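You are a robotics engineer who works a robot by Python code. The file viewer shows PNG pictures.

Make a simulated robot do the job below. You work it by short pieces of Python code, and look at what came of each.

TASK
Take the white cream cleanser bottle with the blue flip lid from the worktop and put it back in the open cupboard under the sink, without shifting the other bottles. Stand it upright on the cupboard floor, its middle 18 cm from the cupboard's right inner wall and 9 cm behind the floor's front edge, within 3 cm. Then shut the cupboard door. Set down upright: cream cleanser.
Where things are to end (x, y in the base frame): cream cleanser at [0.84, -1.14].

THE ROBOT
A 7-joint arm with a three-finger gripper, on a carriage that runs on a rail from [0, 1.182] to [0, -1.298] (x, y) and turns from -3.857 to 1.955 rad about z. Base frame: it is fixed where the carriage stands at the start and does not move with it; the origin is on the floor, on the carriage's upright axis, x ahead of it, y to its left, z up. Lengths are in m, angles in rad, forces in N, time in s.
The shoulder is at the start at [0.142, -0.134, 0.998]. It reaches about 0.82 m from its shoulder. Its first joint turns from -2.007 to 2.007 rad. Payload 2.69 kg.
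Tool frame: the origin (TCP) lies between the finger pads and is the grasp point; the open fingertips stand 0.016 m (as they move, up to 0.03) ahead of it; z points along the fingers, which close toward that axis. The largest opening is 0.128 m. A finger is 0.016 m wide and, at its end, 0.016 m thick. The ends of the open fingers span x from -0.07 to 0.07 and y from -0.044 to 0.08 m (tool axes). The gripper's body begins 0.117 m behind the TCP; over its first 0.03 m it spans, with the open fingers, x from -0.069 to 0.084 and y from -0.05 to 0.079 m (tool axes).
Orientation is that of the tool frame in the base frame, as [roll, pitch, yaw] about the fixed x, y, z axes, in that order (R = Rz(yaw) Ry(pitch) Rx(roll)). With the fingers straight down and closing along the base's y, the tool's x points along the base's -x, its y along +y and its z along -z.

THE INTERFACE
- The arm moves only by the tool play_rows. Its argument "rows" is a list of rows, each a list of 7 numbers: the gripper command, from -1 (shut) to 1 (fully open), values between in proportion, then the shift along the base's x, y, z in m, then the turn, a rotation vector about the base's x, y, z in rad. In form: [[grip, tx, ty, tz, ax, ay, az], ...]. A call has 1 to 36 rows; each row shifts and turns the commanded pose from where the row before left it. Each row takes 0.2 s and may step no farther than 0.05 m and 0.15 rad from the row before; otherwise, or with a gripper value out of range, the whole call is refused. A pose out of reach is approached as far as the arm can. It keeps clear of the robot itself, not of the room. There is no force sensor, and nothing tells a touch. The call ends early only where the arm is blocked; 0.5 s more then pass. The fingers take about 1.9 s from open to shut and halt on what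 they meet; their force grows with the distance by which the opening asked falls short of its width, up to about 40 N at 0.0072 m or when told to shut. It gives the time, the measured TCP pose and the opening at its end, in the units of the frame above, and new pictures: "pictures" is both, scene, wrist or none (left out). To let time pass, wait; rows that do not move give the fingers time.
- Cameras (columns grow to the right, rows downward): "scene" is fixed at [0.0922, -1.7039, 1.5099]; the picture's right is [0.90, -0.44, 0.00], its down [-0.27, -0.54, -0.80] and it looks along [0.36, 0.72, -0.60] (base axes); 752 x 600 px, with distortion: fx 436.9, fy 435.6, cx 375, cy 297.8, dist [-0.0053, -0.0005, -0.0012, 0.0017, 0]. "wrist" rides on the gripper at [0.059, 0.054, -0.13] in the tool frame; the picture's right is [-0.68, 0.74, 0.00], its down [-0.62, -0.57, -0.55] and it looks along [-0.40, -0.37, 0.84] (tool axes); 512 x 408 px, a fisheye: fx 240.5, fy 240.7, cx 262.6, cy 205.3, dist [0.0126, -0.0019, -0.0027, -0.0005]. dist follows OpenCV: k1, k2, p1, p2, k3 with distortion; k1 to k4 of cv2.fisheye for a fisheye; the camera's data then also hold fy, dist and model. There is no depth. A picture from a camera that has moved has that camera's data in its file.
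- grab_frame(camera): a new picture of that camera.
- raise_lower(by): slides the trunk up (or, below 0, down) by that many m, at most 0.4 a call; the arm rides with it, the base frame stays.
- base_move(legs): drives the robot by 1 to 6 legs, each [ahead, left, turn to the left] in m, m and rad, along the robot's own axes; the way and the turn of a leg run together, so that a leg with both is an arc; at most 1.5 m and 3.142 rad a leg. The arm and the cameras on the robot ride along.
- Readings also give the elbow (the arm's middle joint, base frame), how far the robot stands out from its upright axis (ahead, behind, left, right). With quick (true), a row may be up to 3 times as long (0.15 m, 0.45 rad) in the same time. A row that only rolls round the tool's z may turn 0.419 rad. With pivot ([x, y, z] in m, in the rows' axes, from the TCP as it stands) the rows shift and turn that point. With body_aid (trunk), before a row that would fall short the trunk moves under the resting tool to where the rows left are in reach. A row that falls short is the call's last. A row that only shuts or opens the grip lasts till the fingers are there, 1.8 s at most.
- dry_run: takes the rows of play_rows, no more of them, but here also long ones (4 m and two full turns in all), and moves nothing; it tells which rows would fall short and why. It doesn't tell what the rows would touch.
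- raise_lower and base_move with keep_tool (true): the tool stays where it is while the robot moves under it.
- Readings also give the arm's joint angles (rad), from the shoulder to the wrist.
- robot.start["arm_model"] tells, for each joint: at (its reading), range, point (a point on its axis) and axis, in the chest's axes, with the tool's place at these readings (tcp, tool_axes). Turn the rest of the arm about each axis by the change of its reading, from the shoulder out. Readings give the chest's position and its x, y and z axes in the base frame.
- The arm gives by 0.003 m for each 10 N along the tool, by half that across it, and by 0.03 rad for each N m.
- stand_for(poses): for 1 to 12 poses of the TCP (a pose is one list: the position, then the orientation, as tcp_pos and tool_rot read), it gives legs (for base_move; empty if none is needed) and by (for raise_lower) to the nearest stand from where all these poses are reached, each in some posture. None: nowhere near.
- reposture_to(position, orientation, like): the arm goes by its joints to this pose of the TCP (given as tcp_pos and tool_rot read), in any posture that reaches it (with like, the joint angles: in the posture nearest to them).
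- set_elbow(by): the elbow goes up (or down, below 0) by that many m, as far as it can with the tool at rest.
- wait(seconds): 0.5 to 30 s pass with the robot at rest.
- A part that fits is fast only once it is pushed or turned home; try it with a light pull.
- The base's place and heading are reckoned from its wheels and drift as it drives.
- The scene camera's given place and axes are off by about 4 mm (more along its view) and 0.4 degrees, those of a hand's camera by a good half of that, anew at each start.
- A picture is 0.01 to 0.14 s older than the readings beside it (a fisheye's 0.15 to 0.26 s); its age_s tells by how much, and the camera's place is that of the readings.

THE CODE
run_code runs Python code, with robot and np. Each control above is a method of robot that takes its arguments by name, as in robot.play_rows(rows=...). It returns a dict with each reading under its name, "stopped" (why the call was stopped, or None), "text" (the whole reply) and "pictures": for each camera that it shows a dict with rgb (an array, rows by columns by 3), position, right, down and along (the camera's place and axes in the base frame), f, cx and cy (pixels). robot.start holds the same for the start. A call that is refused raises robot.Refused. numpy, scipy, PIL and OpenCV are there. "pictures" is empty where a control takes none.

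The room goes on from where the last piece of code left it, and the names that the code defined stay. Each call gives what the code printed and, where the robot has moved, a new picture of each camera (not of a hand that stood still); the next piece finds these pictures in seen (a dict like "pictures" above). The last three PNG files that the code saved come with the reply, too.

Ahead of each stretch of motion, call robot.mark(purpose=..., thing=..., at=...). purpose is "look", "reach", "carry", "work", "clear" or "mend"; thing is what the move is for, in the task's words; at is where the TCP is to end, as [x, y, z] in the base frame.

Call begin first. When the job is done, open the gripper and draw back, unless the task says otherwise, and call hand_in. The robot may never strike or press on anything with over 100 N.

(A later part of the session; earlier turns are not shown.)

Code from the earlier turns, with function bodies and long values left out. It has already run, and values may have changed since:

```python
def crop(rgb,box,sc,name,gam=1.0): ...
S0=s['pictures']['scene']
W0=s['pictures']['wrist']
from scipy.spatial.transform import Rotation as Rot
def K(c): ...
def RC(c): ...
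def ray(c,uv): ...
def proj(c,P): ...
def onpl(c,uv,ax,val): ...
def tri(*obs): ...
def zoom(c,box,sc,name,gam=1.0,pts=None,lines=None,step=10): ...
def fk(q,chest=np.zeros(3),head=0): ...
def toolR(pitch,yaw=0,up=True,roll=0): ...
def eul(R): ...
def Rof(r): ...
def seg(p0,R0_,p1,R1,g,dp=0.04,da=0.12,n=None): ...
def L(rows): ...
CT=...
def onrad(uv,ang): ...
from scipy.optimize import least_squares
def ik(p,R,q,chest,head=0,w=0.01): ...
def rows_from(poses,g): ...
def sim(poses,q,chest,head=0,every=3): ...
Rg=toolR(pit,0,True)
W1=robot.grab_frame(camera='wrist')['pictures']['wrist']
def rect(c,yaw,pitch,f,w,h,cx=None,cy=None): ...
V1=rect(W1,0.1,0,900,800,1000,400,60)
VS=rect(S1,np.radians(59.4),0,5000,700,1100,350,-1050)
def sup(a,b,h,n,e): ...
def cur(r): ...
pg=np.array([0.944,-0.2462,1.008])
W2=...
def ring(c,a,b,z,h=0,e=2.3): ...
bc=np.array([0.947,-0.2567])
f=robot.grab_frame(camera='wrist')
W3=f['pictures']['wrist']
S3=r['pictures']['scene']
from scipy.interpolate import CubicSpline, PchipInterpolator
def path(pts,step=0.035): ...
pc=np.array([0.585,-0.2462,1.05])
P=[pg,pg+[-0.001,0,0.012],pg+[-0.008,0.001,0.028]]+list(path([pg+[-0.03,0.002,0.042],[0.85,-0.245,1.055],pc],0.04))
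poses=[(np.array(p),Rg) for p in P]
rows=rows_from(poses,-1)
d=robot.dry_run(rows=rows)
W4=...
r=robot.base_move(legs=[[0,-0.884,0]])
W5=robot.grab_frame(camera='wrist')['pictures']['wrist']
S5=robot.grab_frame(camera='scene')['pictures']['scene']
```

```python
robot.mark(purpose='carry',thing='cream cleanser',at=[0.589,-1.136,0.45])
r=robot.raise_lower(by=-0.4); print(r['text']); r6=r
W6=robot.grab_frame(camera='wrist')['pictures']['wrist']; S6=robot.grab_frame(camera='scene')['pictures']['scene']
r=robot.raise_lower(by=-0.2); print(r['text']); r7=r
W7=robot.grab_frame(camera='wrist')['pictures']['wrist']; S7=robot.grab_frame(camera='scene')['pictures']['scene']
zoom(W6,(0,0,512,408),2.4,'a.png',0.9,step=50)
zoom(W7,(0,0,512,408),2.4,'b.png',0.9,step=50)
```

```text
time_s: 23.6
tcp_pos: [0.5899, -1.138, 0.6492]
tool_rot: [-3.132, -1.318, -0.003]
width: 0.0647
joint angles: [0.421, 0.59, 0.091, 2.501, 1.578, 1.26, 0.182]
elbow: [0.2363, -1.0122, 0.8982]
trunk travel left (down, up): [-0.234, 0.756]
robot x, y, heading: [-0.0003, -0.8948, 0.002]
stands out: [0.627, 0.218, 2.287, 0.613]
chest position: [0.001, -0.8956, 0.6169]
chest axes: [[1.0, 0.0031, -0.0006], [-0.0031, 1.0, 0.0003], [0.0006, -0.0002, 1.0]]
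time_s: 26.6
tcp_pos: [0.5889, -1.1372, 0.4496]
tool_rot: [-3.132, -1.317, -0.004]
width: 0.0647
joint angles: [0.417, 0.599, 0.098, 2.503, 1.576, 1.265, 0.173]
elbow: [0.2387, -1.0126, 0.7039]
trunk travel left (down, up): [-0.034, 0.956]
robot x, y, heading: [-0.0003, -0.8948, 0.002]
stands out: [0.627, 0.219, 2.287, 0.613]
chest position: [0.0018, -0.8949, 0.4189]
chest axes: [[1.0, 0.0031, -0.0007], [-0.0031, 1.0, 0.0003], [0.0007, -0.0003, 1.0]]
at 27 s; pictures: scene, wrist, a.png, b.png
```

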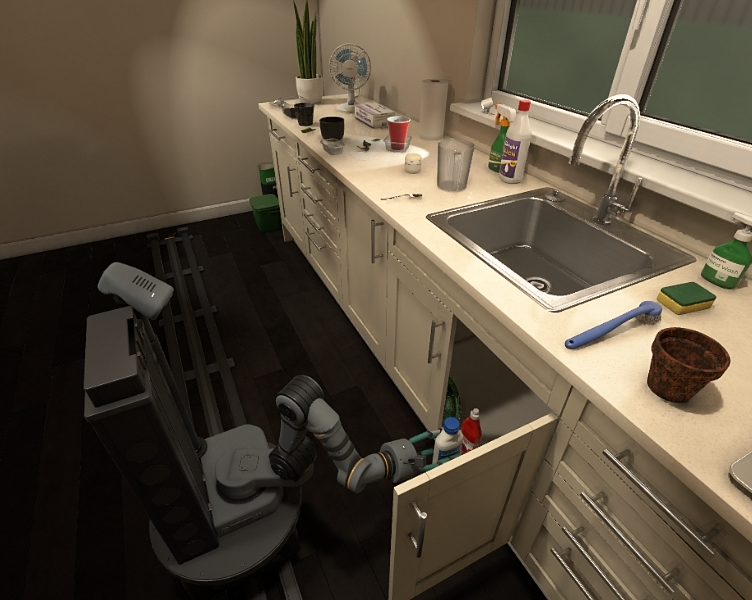

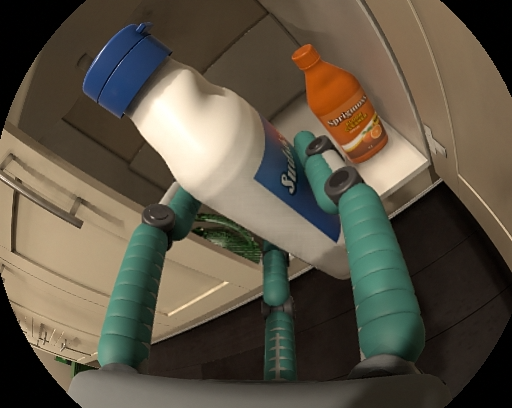

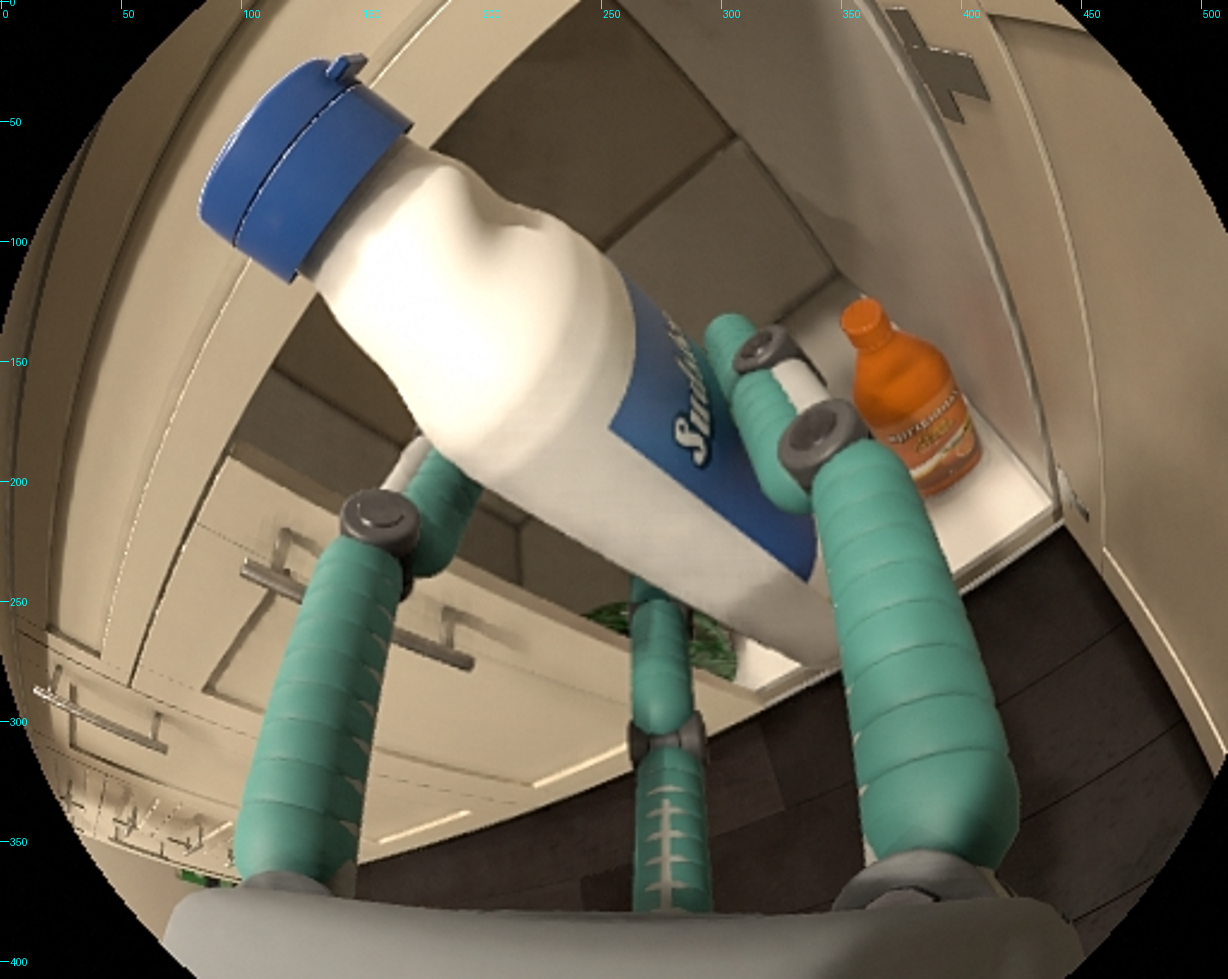

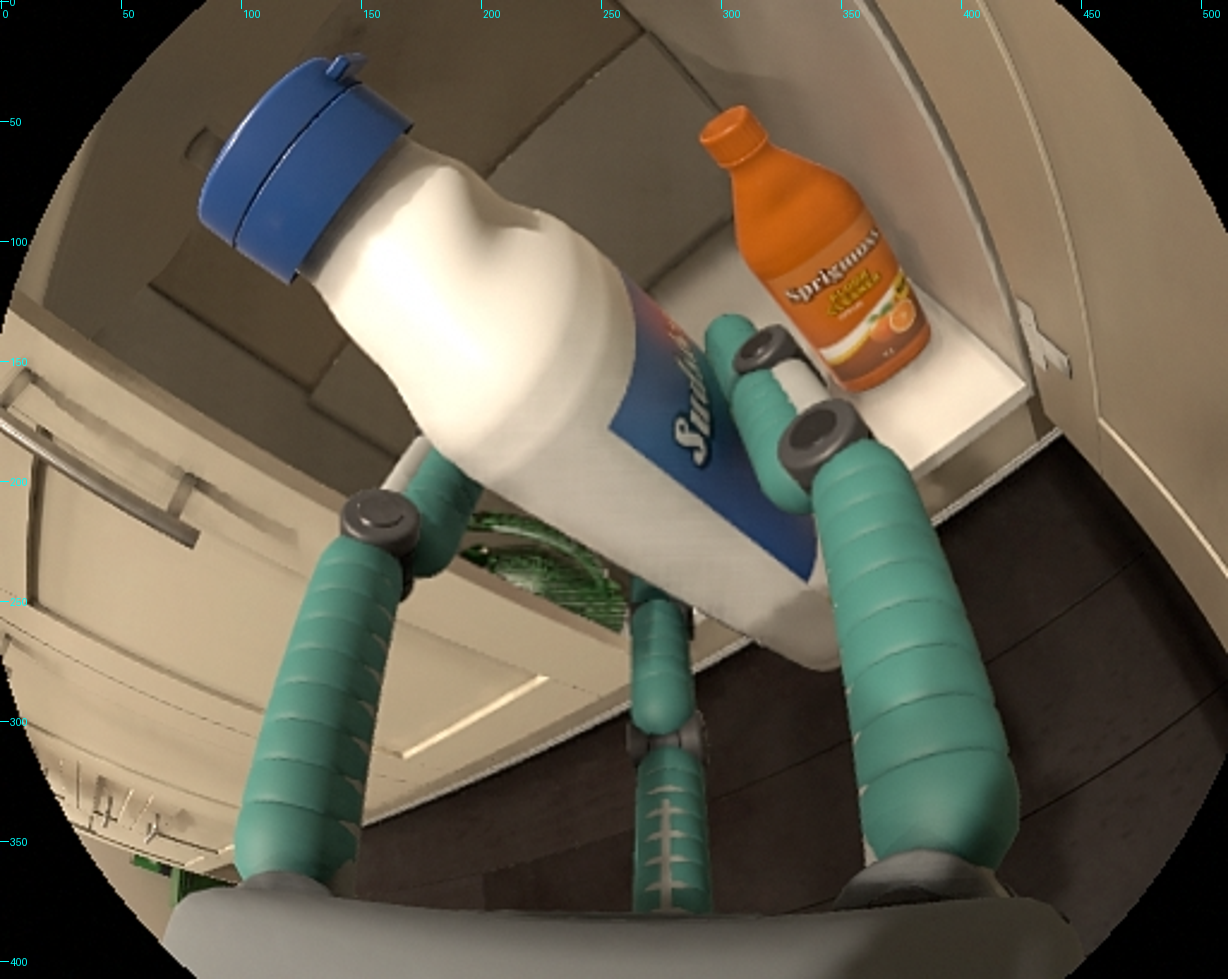

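```python
zoom(W5,(385,160,475,290),8,'a.png',0.9)
zoom(W6,(335,110,465,260),7,'b.png',0.9)
zoom(W7,(280,35,460,225),5.5,'c.png',0.9)
```

```text
at 27 s; pictures: a.png, b.png, c.png
```

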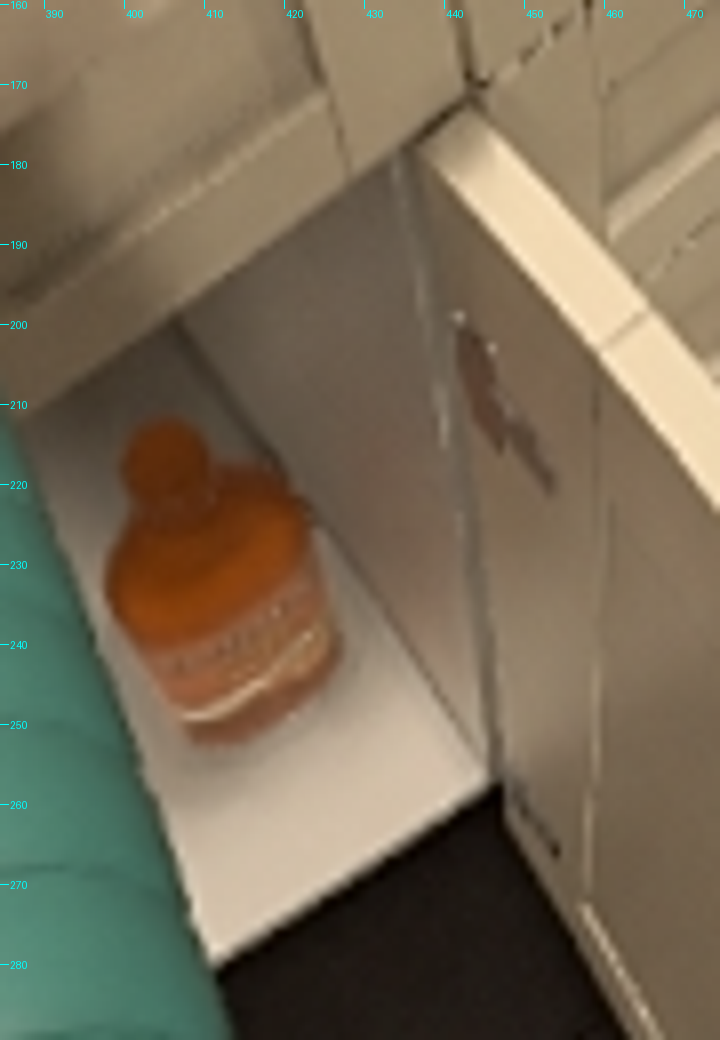

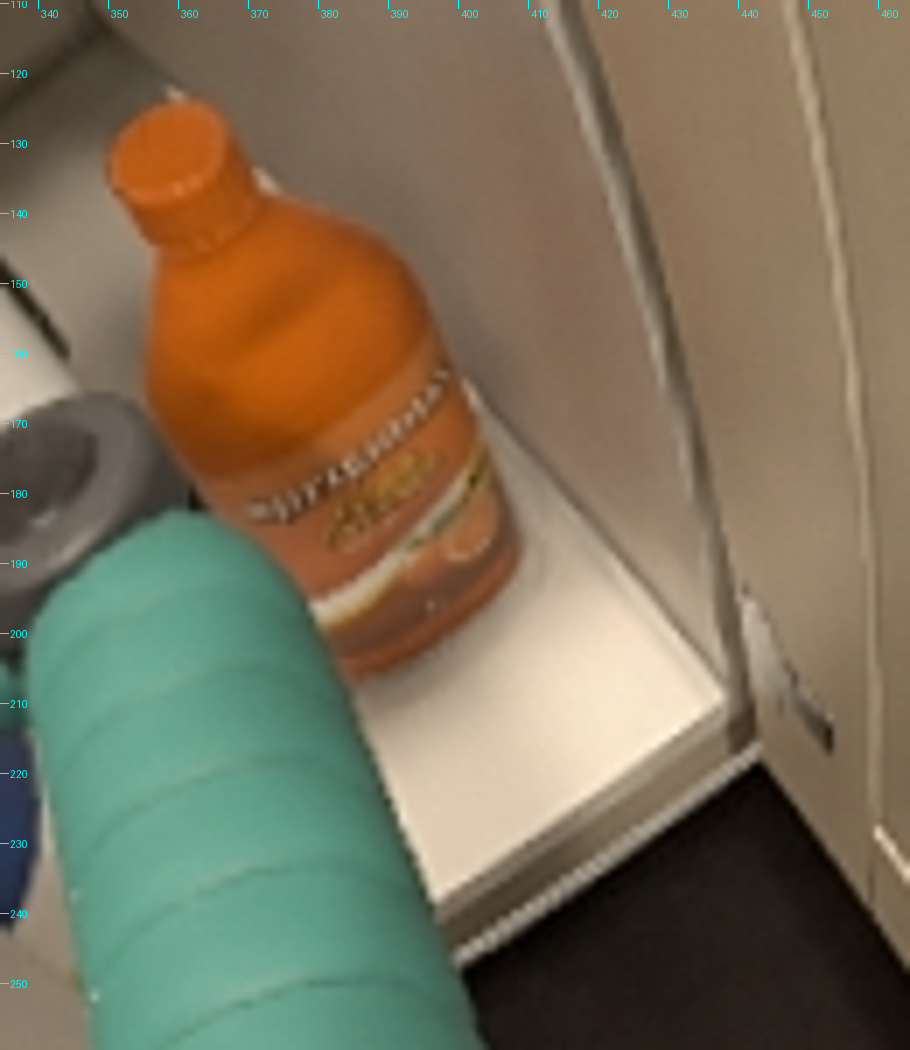

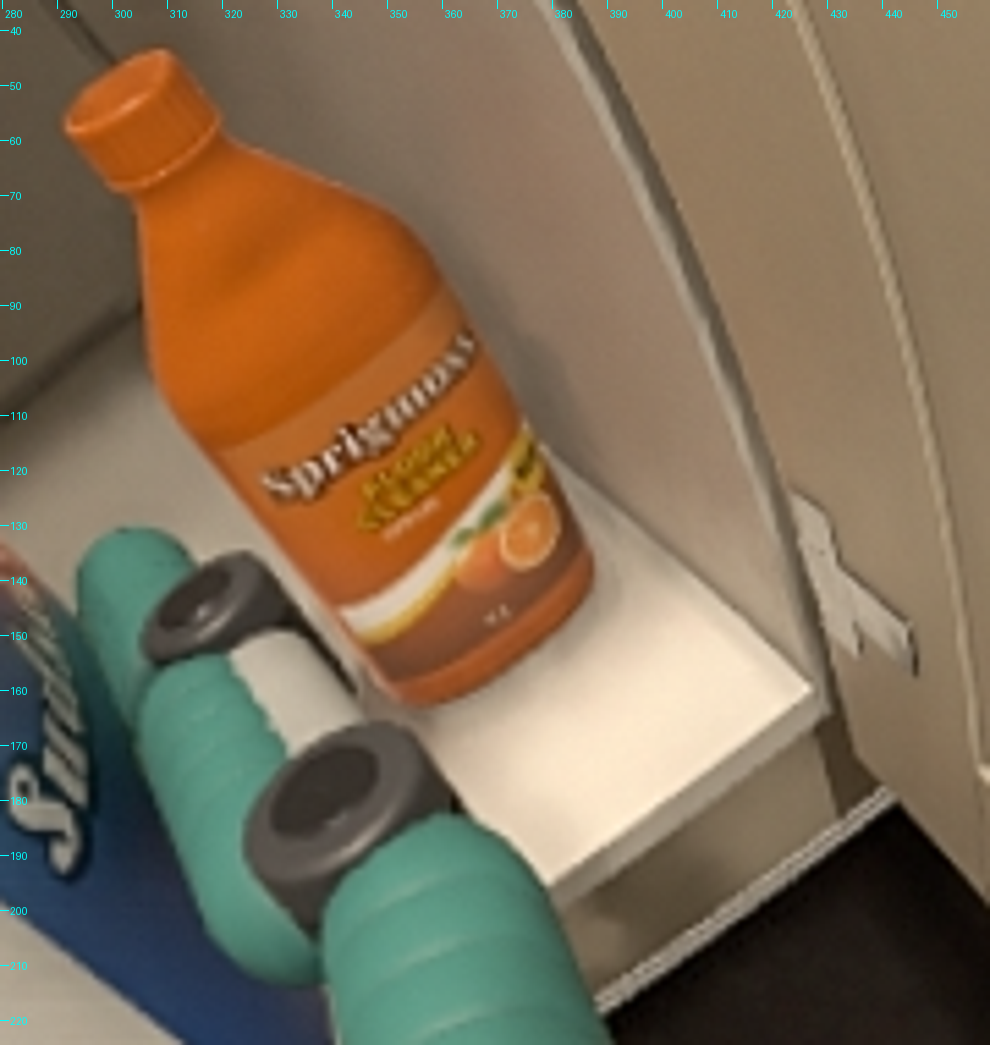

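```python
print('floor corner',tri((W5,(445.3,255.8)),(W6,(438,209.2)),(W7,(427,159.5))))
print('floor corner',tri((W6,(438,209.2)),(W7,(427,159.5))))
print('floor corner +W0',tri((W0,(186.5,251)),(W5,(445.3,255.8)),(W6,(438,209.2)),(W7,(427,159.5))))
print('orange top',tri((W5,(405.2,216.5)),(W6,(358.3,131)),(W7,(301,50.5))))
print('1L',tri((W6,(396.2,196)),(W7,(369.8,146.3))))
print('hinge tip',tri((W5,(454,266.3)),(W6,(453.3,216.8)),(W7,(446,157))))
print('door hinge top inner',tri((W5,(436.2,177.8)),(S0,(550,412.5))),'outer',tri((W5,(442.8,172.5)),(S0,(557,418.5))))
print('left handle bottom',tri((W6,(196.5,276)),(W7,(81,225)),(W5,(317.5,312.5))),onpl(S0,(429,362),0,0.69))
zoom(S5,(440,195,520,320),8,'a.png',0.9)
zoom(S7,(400,390,500,480),10,'b.png',0.8)
zoom(S6,(390,330,510,480),7,'c.png',0.8)
```

```text
floor corner (array([ 0.7431, -1.3215,  0.1634]), [array([ 0.2, -0. ]), array([ 0.3, -0.1]), array([-0.7,  0.2])])
floor corner (array([ 0.7427, -1.3217,  0.1638]), [array([ 0.4, -0.1]), array([-0.6,  0.2])])
floor corner +W0 (array([ 0.7383, -1.32  ,  0.1701]), [array([0.5, 0.5]), array([0.4, 0.7]), array([0.7, 0.4]), array([-0.4,  0. ])])
orange top (array([ 0.8573, -1.2507,  0.4202]), [array([ 0.2, -0.2]), array([0.3, 0. ]), array([-0.7,  0.4])])
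1L (array([ 0.8301, -1.2501,  0.1934]), [array([ 0.2, -0.1]), array([-0.3,  0.2])])
hinge tip (array([ 0.6703, -1.3188,  0.2435]), [array([ 0.4, -0.2]), array([-0.1,  0.5]), array([-0.8, -0.2])])
door hinge top inner (array([ 0.7183, -1.3181,  0.7289]), [array([0.6, 1.4]), array([ 1.1, -0.6])]) outer (array([ 0.7203, -1.3365,  0.7273]), [array([0.4, 1. ]), array([ 0.8, -0.4])])
left handle bottom (array([ 0.6831, -0.9033,  0.5321]), [array([-0.5,  0. ]), array([ 0.5, -0.3]), array([0.1, 0.2])]) [ 0.69   -0.8869  0.5097]
at 27 s; pictures: a.png, b.png, c.png
```

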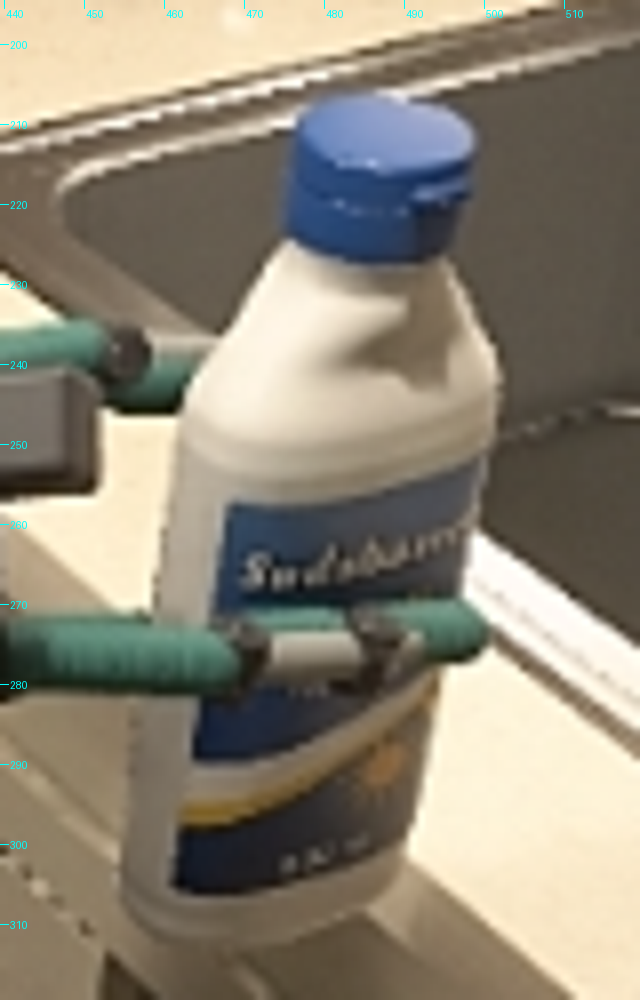

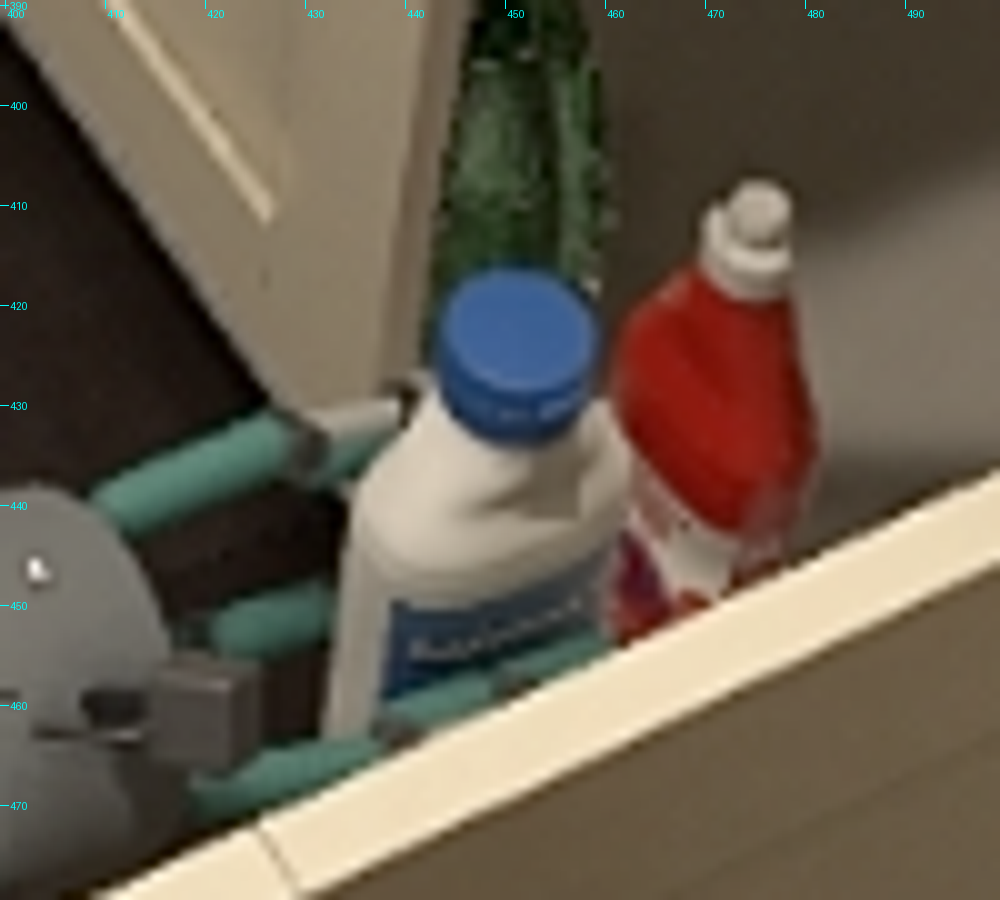

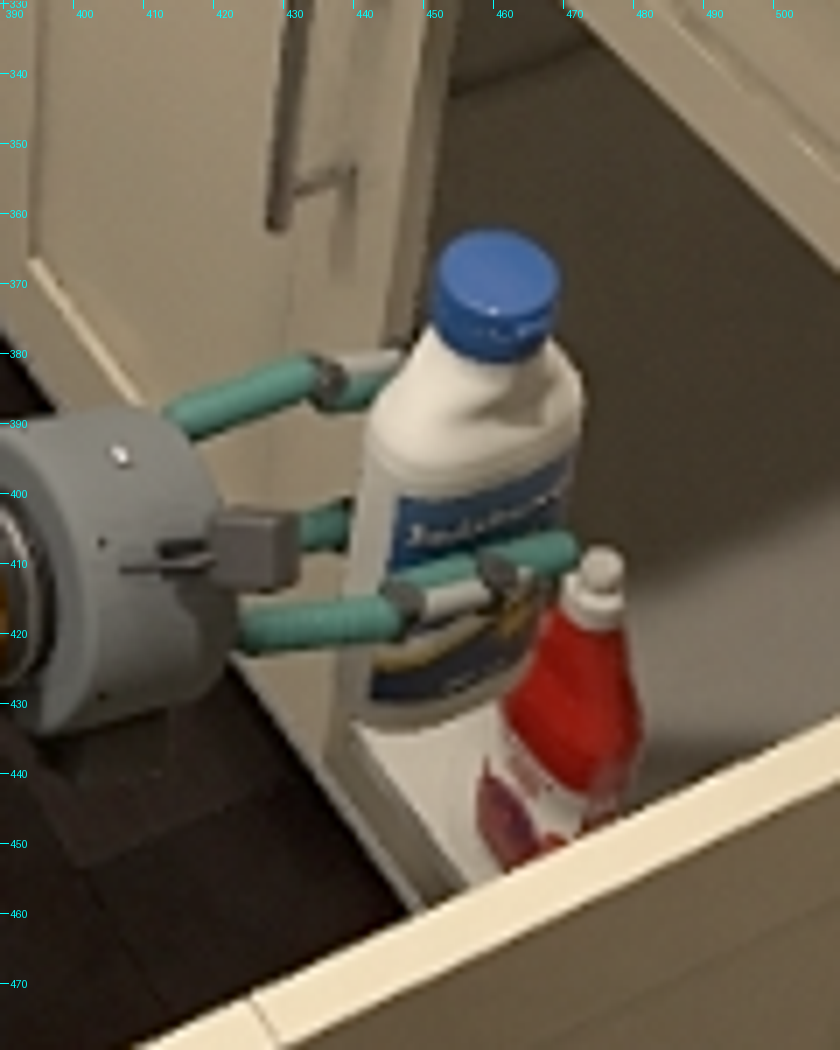

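```python
def tp(W):  # tool pose from the wrist camera's data
    Rc=RC(W); Rct=RC(CT); R=Rc@Rct.T; return np.array(W['position'])-R@CT['position'],R
WS={'W0':W0,'W1':W1,'W2':W2,'W3':W3,'W4':W4,'W5':W5,'W6':W6,'W7':W7}
def back(V,uv,W):
    o,d=ray(V,uv); return tuple(proj(W,o+d))
OBS={
 'jug':[('S',(451.3,185.5)),('W0',(333,324.5)),('W1',(432,77.5))],
 'lamp':[('S',(482.3,105.1)),('W1',(232.5,47)),('W2',(205.3,27.7))],
 'spoon':[('S',(421,195)),('W0',(303,314))],
 'sink1':[('S',(426,215.5)),('W0',(257,321))],
 'sink2':[('S',(553,311)),('W0',(174.5,352.5))],
 'brushhole':[('S',(571,342)),('W5',(400.3,104.3))],
 'labT':[('S',back(VS,(264,353),S0)),('W1',back(V1,(368,532),W1)),('W2',(251.5,179.5))],
 'labB':[('S',back(VS,(264,700),S0)),('W1',(329,180.5)),('W2',(357.5,260.8))],
 'cap':[('S',back(VS,(345,88),S0)),('W1',back(V1,(348.5,204),W1))],
 'floorc':[('W0',(186.5,251)),('W5',(445.3,255.8)),('W6',(438,209.2)),('W7',(427,159.5))],
 'orange':[('W5',(405.2,216.5)),('W6',(358.3,131)),('W7',(301,50.5))],
 '1L':[('W6',(396.2,196)),('W7',(369.8,146.3))],
 'hinge':[('W5',(454,266.3)),('W6',(453.3,216.8)),('W7',(446,157))],
 'dti':[('W5',(436.2,177.8)),('S',(550,412.5)),('W0',(159.5,321))],
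 'dto':[('W5',(442.8,172.5)),('S',(557,418.5))],
 'lh':[('W6',(196.5,276)),('W7',(81,225)),('W5',(317.5,312.5)),('S',(429,362))],
 'ldtop':[('S',(452.6,313.8)),('W0',(204.5,298)),('W6',(96,188.5))],
}
HELD={'hcap':[('W3',(409.7,106)),('W4',(314.3,103.8)),('W5',(487.3,211.3)),('W6',(460.5,368.5)),('W7',(451.3,422.2))],
      'hlabT':[('W3',(401.3,130.3)),('W4',(308.5,130.5)),('W5',(467.8,257.2)),('W6',(446.5,400.5)),('W7',(438.5,449.3)),('cam',(254,177.5))],
      'hlabB':[('W3',(399.7,161.2)),('W4',(309.3,164)),('W5',(460.8,305.2)),('W6',(442.5,429))]}
def mod(c,p,R):
    d=dict(c); d['position']=p; d['right'],d['down'],d['along']=R.T; return d
def toolp(W,x,moved=True):
    p,R=tp(W)
    if moved:
        Rz=Rot.from_euler('z',x[14]).as_matrix(); b=np.array([0,-0.895,0]); p=Rz@(p-b)+b+[x[12],x[13],0]; R=Rz@R
    return p,R
def camT(x): return mod(CT,CT['position']+x[6:9],Rot.from_rotvec(x[9:12]).as_matrix()@RC(CT))
def camW(W,x,moved=True):
    p,R=toolp(W,x,moved); c=camT(x); return mod(W,p+R@c['position'],R@RC(c))
def camS(x): return mod(S0,S0['position']+x[0:3],Rot.from_rotvec(x[3:6]).as_matrix()@RC(S0))
MV=lambda k:int(k[1:])>=5
sig=np.r_[[0.004]*3,[0.006]*3,[0.002]*3,[0.004]*3,0.002,0.012,0.003]
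def res(x):
    C={k:camW(w,x,MV(k)) for k,w in WS.items()}; C['S']=camS(x); o=[x[:15]/sig]; i=15
    for n,ob in OBS.items():
        for k,uv in ob: o.append((proj(C[k],x[i:i+3])-uv)/(0.5 if k=='S' else 0.8))
        i+=3
    for n,ob in HELD.items():
        for k,uv in ob:
            if k=='cam': o.append((proj(camT(x),x[i:i+3])-uv)/1.0)
            else:
                p,R=toolp(WS[k],x,MV(k)); o.append((proj(C['S'],p+R@x[i:i+3])-uv)/0.6)
        i+=3
    return np.concatenate(o)
def init():
    C=dict(WS);C['S']=S0
    return np.r_[np.zeros(15),np.concatenate([tri(*[(C[k],uv) for k,uv in ob])[0] for ob in OBS.values()]),[0.116,0.01,-0.025],[0.03,0.02,-0.04],[-0.08,0.02,-0.01]]
sol=least_squares(res,init(),x_scale=0.01,loss='soft_l1'); X=sol.x
cov=np.linalg.inv(sol.jac.T@sol.jac); sd=np.sqrt(np.diag(cov))
print('rms',np.sqrt(np.mean(sol.fun**2)),'max',abs(sol.fun).max()); print(X[:15],sd[:15])
for i,n in enumerate(list(OBS)+list(HELD)): print(n,X[15+3*i:18+3*i],sd[15+3*i:18+3*i])
SC=camS(X)
p,R=toolp(W7,X); print('true tcp',p,'read',r7['tcp_pos'])
for j in range(3): print(list(HELD)[j],R@X[15+3*(len(OBS)+j):18+3*(len(OBS)+j)])
```

```text
rms 0.5801921075674832 max 2.9713155330339447
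[ 0.0001 -0.0001 -0.0013 -0.0025 -0.0028  0.0019 -0.0017 -0.0002 -0.0017
  0.0034 -0.0016 -0.0043 -0.0004 -0.0023 -0.    ] [0.0029 0.0035 0.0027 0.0012 0.0018 0.002  0.002  0.0016 0.0023 0.0024
 0.002  0.002  0.0016 0.0032 0.0027]
jug [ 0.976  -0.5162  0.9108] [0.0031 0.002  0.0029]
lamp [ 1.2571 -0.2777  1.1008] [0.0042 0.0024 0.0027]
spoon [ 0.8375 -0.5434  0.9131] [0.003  0.0028 0.0031]
sink1 [ 0.7741 -0.6784  0.9113] [0.0028 0.0029 0.0032]
sink2 [ 0.7792 -1.2022  0.9104] [0.0035 0.0031 0.0035]
brushhole [ 0.7253 -1.302   0.9215] [0.003  0.0027 0.0028]
labT [ 0.9092 -0.2653  1.0449] [0.0033 0.0019 0.0026]
labB [ 0.9082 -0.267   0.9295] [0.0023 0.0016 0.0029]
cap [ 0.9448 -0.2557  1.1245] [0.0035 0.0019 0.0023]
floorc [ 0.7394 -1.3243  0.1639] [0.0043 0.0036 0.0068]
orange [ 0.8545 -1.2524  0.4186] [0.0039 0.0028 0.0029]
1L [ 0.8266 -1.2522  0.1924] [0.0081 0.0031 0.0093]
hinge [ 0.6686 -1.3228  0.2399] [0.0042 0.0035 0.0064]
dti [ 0.7146 -1.3205  0.7318] [0.0031 0.0028 0.0038]
dto [ 0.7178 -1.3385  0.7292] [0.0032 0.0027 0.0038]
lh [ 0.678  -0.9063  0.53  ] [0.0024 0.003  0.0025]
ldtop [ 0.7207 -0.937   0.7317] [0.0027 0.0029 0.0025]
hcap [ 0.1123  0.009  -0.0264] [0.0022 0.0028 0.0031]
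hlabT [ 0.0262  0.0211 -0.0431] [0.002  0.0019 0.0029]
hlabB [-0.0816  0.0227 -0.0161] [0.0028 0.0035 0.0038]
true tcp [ 0.5875 -1.1406  0.452 ] read [0.5889, -1.1372, 0.4496]
hcap [ 0.0029 -0.0093  0.1153]
hlabT [-0.035  -0.0214  0.0362]
hlabB [-0.0361 -0.0226 -0.0749]
at 27 s; pictures: none, as the robot has not moved
```

```python
C0=camW(W0,X,False); C7=camW(W7,X); C6=camW(W6,X)
print('red top',tri((SC,(475.5,410)),(C0,(211.5,258))))
print([onpl(SC,uv,2,0.163) for uv in[(457.5,448),(462.5,454.5),(440,433),(456,456)]],[onpl(C0,uv,2,0.163) for uv in[(218,229),(212,234)]])
print('orange base',[onpl(C7,uv,2,0.165) for uv in[(353,161.5),(358,162.7),(372,156),(386,143)]])
rc_=np.array([0.777,-1.037]); oc=np.array([0.855,-1.252])
lr=[ring(rc_,0.021,0.04,z,e=2.5) for z in(0.165,0.305)]+[ring(rc_,0.013,0.013,0.36,e=2)]
lo=[ring(oc,0.03,0.05,z,e=2.5) for z in(0.165,0.32)]
zoom(SC,(435,390,505,470),10,'a.png',0.7,lines=lr)
zoom(C0,(180,215,235,295),11,'b.png',0.8,lines=lr+lo)
zoom(C7,(200,35,460,300),4,'c.png',0.9,lines=lo+lr,step=20)
```

```text
red top (array([ 0.7794, -1.0402,  0.3894]), [array([-0.4,  0.3]), array([0.2, 0.3])])
[array([ 0.7622, -1.0139,  0.163 ]), array([ 0.7628, -1.0431,  0.163 ]), array([ 0.7413, -0.9338,  0.163 ]), array([ 0.7391, -1.0381,  0.163 ])] [array([ 0.765 , -1.0196,  0.163 ]), array([ 0.7663, -1.0793,  0.163 ])]
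orange base [array([ 0.8479, -1.207 ,  0.165 ]), array([ 0.8362, -1.214 ,  0.165 ]), array([ 0.8277, -1.2463,  0.165 ]), array([ 0.8335, -1.2879,  0.165 ])]
at 27 s; pictures: a.png, b.png, c.png
```

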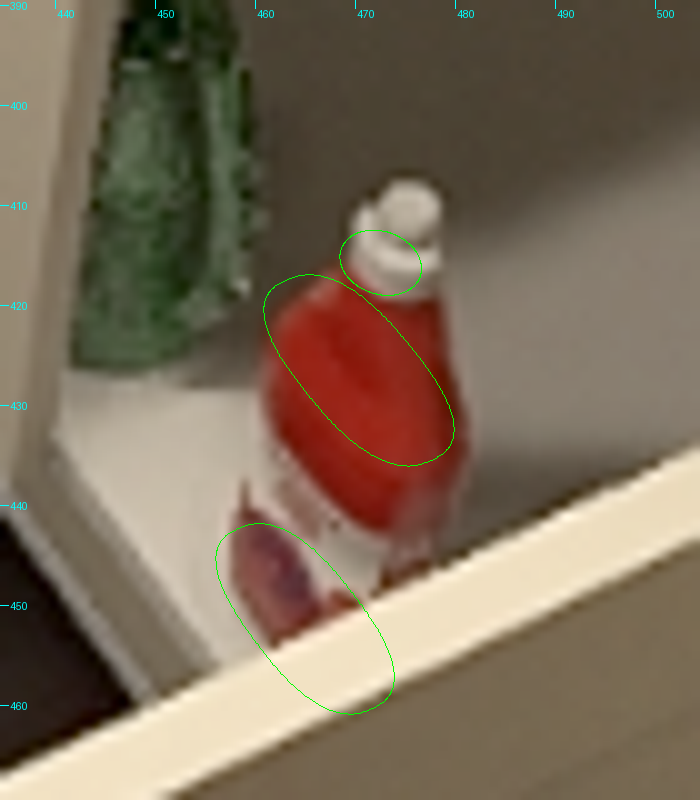

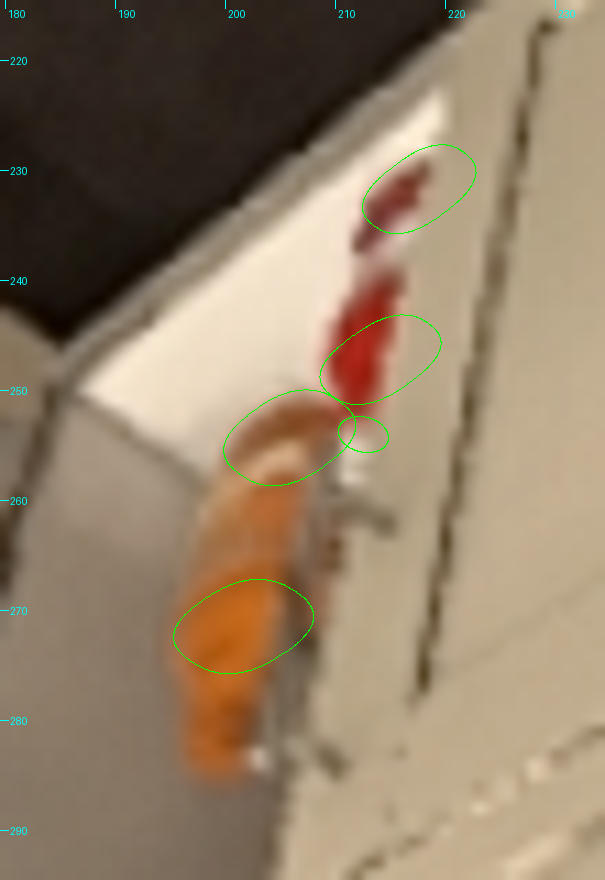

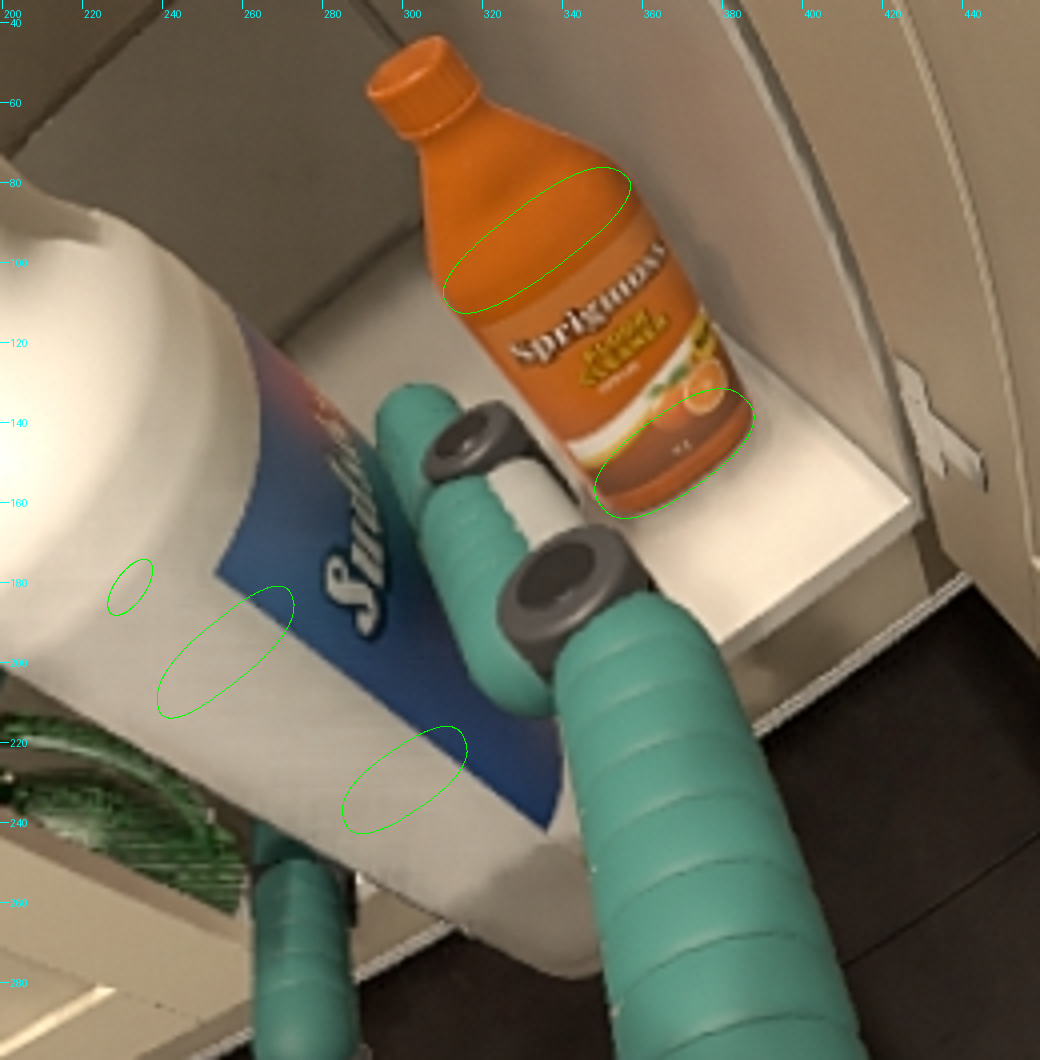

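```python
p7,R7=cur(r7)
pe=np.array([0.705,-1.130,0.292])
P=path([p7,[0.615,-1.133,0.36],[0.66,-1.1305,0.308],pe],0.03)
rows=rows_from([(p,R7) for p in P],-1)
more=L(seg(pe,R7,[0.836,-1.13,0.28],R7,-1)+[[-1,0,0,-0.02,0,0,0]])
d=robot.dry_run(rows=rows+more); print(len(rows),d['text'])
if 'every row' in d['text']:
    robot.mark(purpose='carry',thing='cream cleanser',at=[float(x) for x in pe])
    r=robot.play_rows(rows=rows,pictures='both'); print(r['text']); r8=r
    W8=robot.grab_frame(camera='wrist')['pictures']['wrist']; S8=r['pictures']['scene']
    zoom(W8,(0,0,512,408),2.4,'a.png',0.9,step=50)
    zoom(W8,(270,0,490,220),5,'b.png',0.9)
```

```text
7 every row is in reach
time_s: 28.4
tcp_pos: [0.7034, -1.1295, 0.2914]
tool_rot: [-3.132, -1.317, -0.004]
width: 0.0647
joint angles: [-0.007, 0.846, 0.846, 2.086, 1.848, 1.401, -0.23]
elbow: [0.374, -1.0673, 0.5792]
joints allow a turn about the tool's z of: [3.316, -4.363]
trunk travel left (down, up): [-0.034, 0.956]
robot x, y, heading: [-0.0003, -0.8948, 0.002]
stands out: [0.742, 0.218, 2.287, 0.613]
chest position: [0.0018, -0.8952, 0.4193]
chest axes: [[1.0, 0.003, -0.0007], [-0.003, 1.0, 0.0003], [0.0007, -0.0003, 1.0]]
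at 28 s; pictures: scene, wrist, a.png, b.png
```

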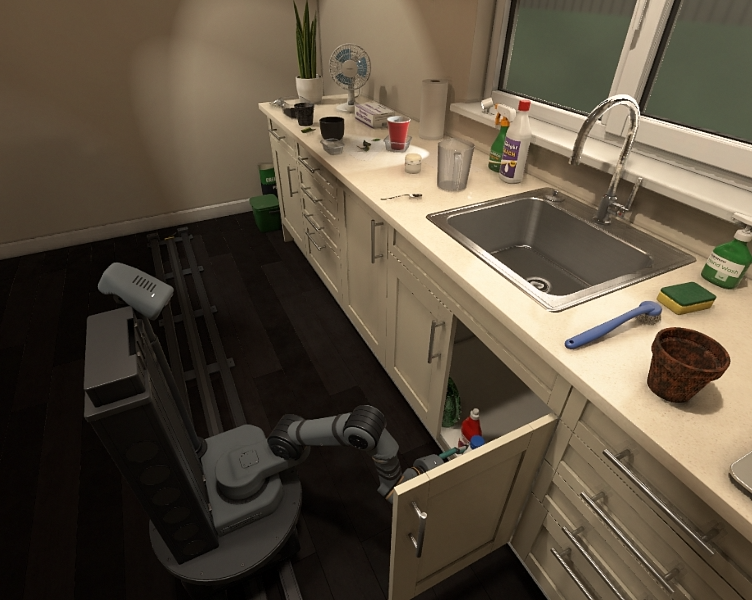

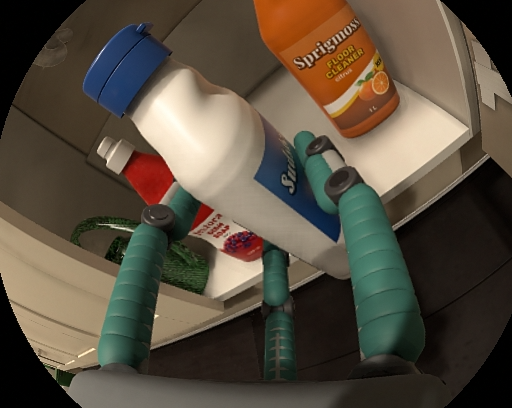

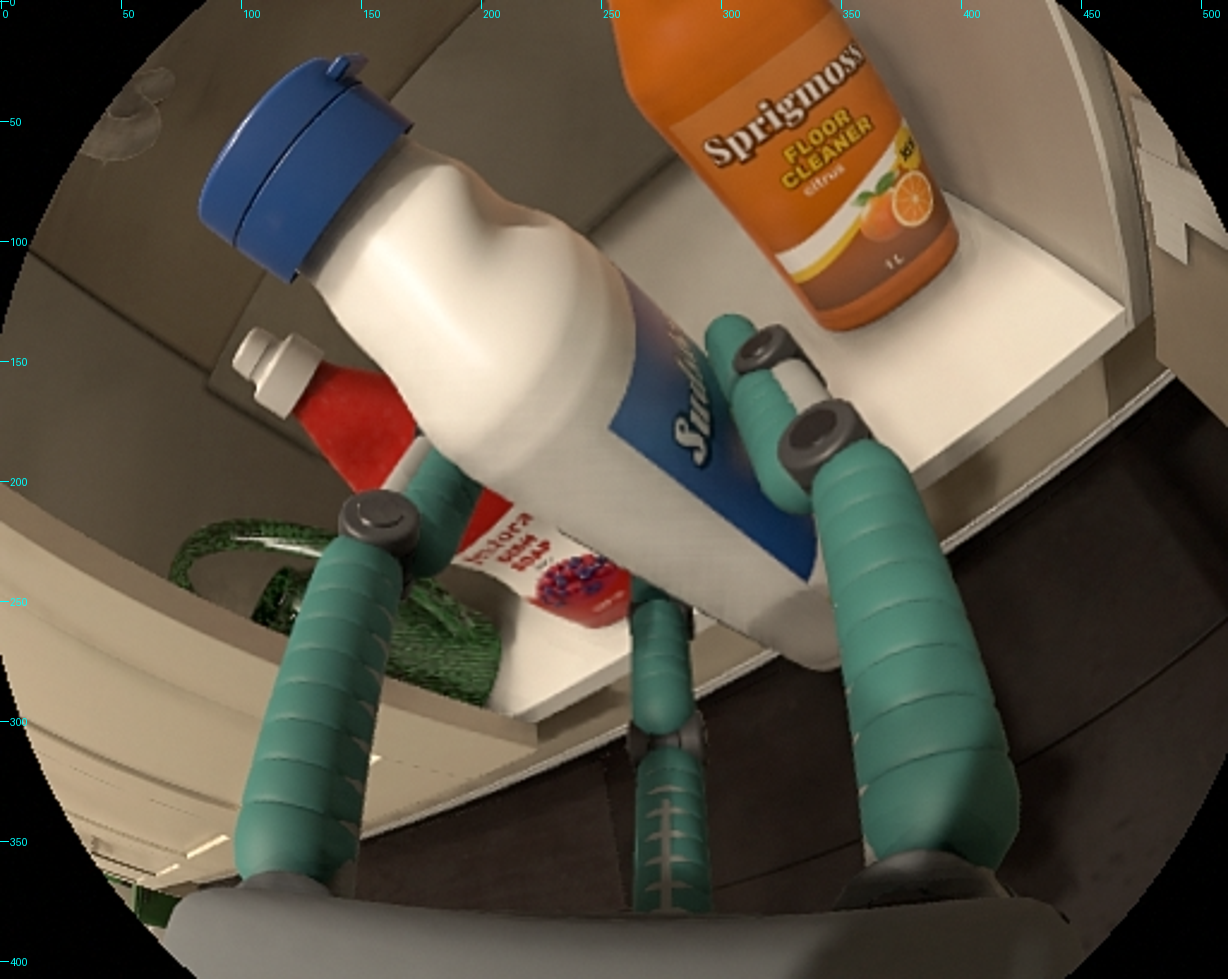

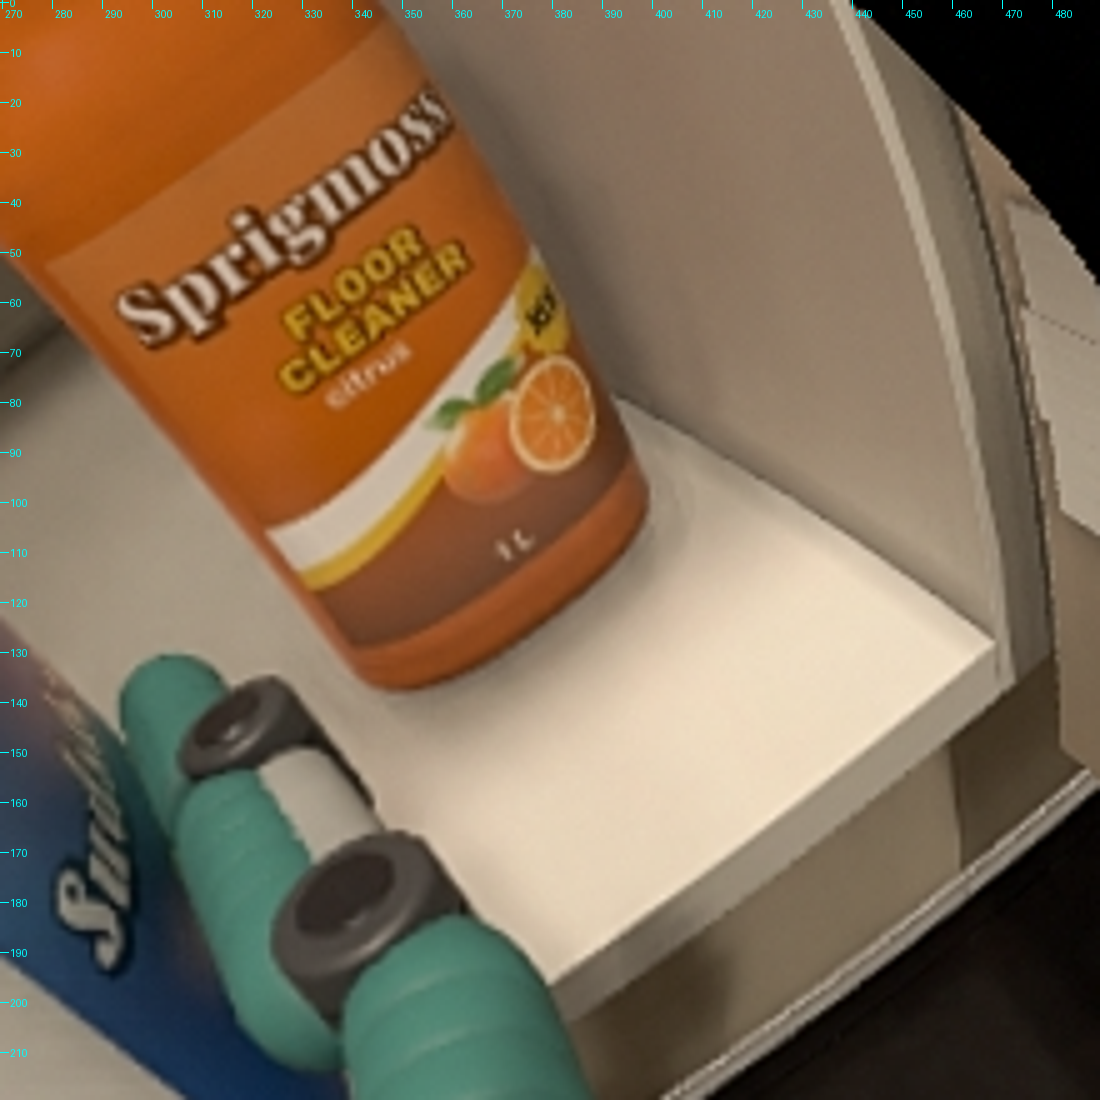

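```python
WS['W8']=W8
OBS['floorc'].append(('W8',(468.5,127.5)))
OBS['1L'].append(('W8',(372.5,108.7)))
OBS['slice']=[('W8',(380,82.3)),('W7',(375.8,131.2)),('W6',(401.3,186))]
OBS['labO']=[('W8',(278.5,52.3)),('W7',(318.5,117))]
OBS['redtop']=[('S',(475.5,410)),('W8',(101.3,143.3))]
OBS['olb']=[('W8',(340,128.5)),('W7',(350.5,157.8))]
sol=least_squares(res,init(),x_scale=0.01,loss='soft_l1'); X=sol.x
cov=np.linalg.inv(sol.jac.T@sol.jac); sd=np.sqrt(np.diag(cov))
print('rms',np.sqrt(np.mean(sol.fun**2)),'max',abs(sol.fun).max()); print(X[:15])
PTS={}
for i,n in enumerate(list(OBS)+list(HELD)): PTS[n]=X[15+3*i:18+3*i]; print(n,X[15+3*i:18+3*i],sd[15+3*i:18+3*i])
SC=camS(X); C8=camW(W8,X)
p,R=toolp(W8,X); print('true tcp',p,'read',r8['tcp_pos'],'cap',p+R@PTS['hcap'])
rc_=PTS['redtop'][:2]; oc=PTS['orange'][:2]; zf=PTS['floorc'][2]; xf=PTS['floorc'][0]
zoom(C8,(80,0,490,320),2.8,'a.png',0.9,step=20,lines=[ring(rc_,0.021,0.04,z,e=2.5) for z in(zf,0.295)]+[ring(oc,0.03,0.05,z,e=2.5) for z in(zf,0.31)]+[[[xf,-0.93,zf],PTS['floorc'],PTS['floorc']+[0.3,0,0]]])
zoom(C8,(170,190,290,310),8,'b.png',0.9,lines=[ring(rc_,0.021,0.04,z,e=2.5) for z in(zf,0.295)])
```

```text
rms 0.5661466054531035 max 2.957632442201543
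[-0.      0.0004 -0.0012 -0.0028 -0.0031  0.0018 -0.0018 -0.0004 -0.0018
  0.0032 -0.0012 -0.0049 -0.0004 -0.0021  0.0005]
jug [ 0.976  -0.516   0.9107] [0.0031 0.002  0.0029]
lamp [ 1.2571 -0.2775  1.1008] [0.0042 0.0024 0.0027]
spoon [ 0.8376 -0.5431  0.913 ] [0.003  0.0028 0.0032]
sink1 [ 0.7742 -0.6781  0.9112] [0.0028 0.0029 0.0032]
sink2 [ 0.7797 -1.2017  0.9102] [0.0035 0.003  0.0036]
brushhole [ 0.7259 -1.3015  0.9212] [0.0029 0.0027 0.0029]
labT [ 0.9091 -0.2651  1.0448] [0.0033 0.0019 0.0026]
labB [ 0.9082 -0.2669  0.9294] [0.0023 0.0016 0.0029]
cap [ 0.9449 -0.2555  1.1244] [0.0035 0.0019 0.0024]
floorc [ 0.7386 -1.3233  0.167 ] [0.0035 0.0034 0.0047]
orange [ 0.8549 -1.2518  0.4186] [0.0039 0.0028 0.003 ]
1L [ 0.823  -1.2515  0.1972] [0.0053 0.0029 0.0049]
hinge [ 0.6693 -1.3226  0.2393] [0.0042 0.0035 0.0064]
dti [ 0.7151 -1.3201  0.7315] [0.0031 0.0027 0.0038]
dto [ 0.7183 -1.3381  0.7289] [0.0031 0.0027 0.0038]
lh [ 0.6781 -0.9058  0.5298] [0.0024 0.003  0.0026]
ldtop [ 0.7208 -0.9365  0.7315] [0.0027 0.0028 0.0025]
slice [ 0.8222 -1.2757  0.2211] [0.0047 0.003  0.004 ]
labO [ 0.8313 -1.2045  0.3158] [0.0058 0.0027 0.003 ]
redtop [ 0.7811 -1.0418  0.3918] [0.0028 0.0028 0.0024]
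olb [ 0.8229 -1.205   0.2031] [0.0118 0.0028 0.0097]
hcap [ 0.1123  0.0091 -0.0265] [0.0022 0.0028 0.0032]
hlabT [ 0.026   0.0208 -0.0428] [0.002  0.0019 0.0029]
hlabB [-0.0816  0.0229 -0.0162] [0.0028 0.0035 0.0038]
true tcp [ 0.7037 -1.1325  0.2914] read [0.7034, -1.1295, 0.2914] cap [ 0.7063 -1.1422  0.4067]
at 28 s; pictures: a.png, b.png
```

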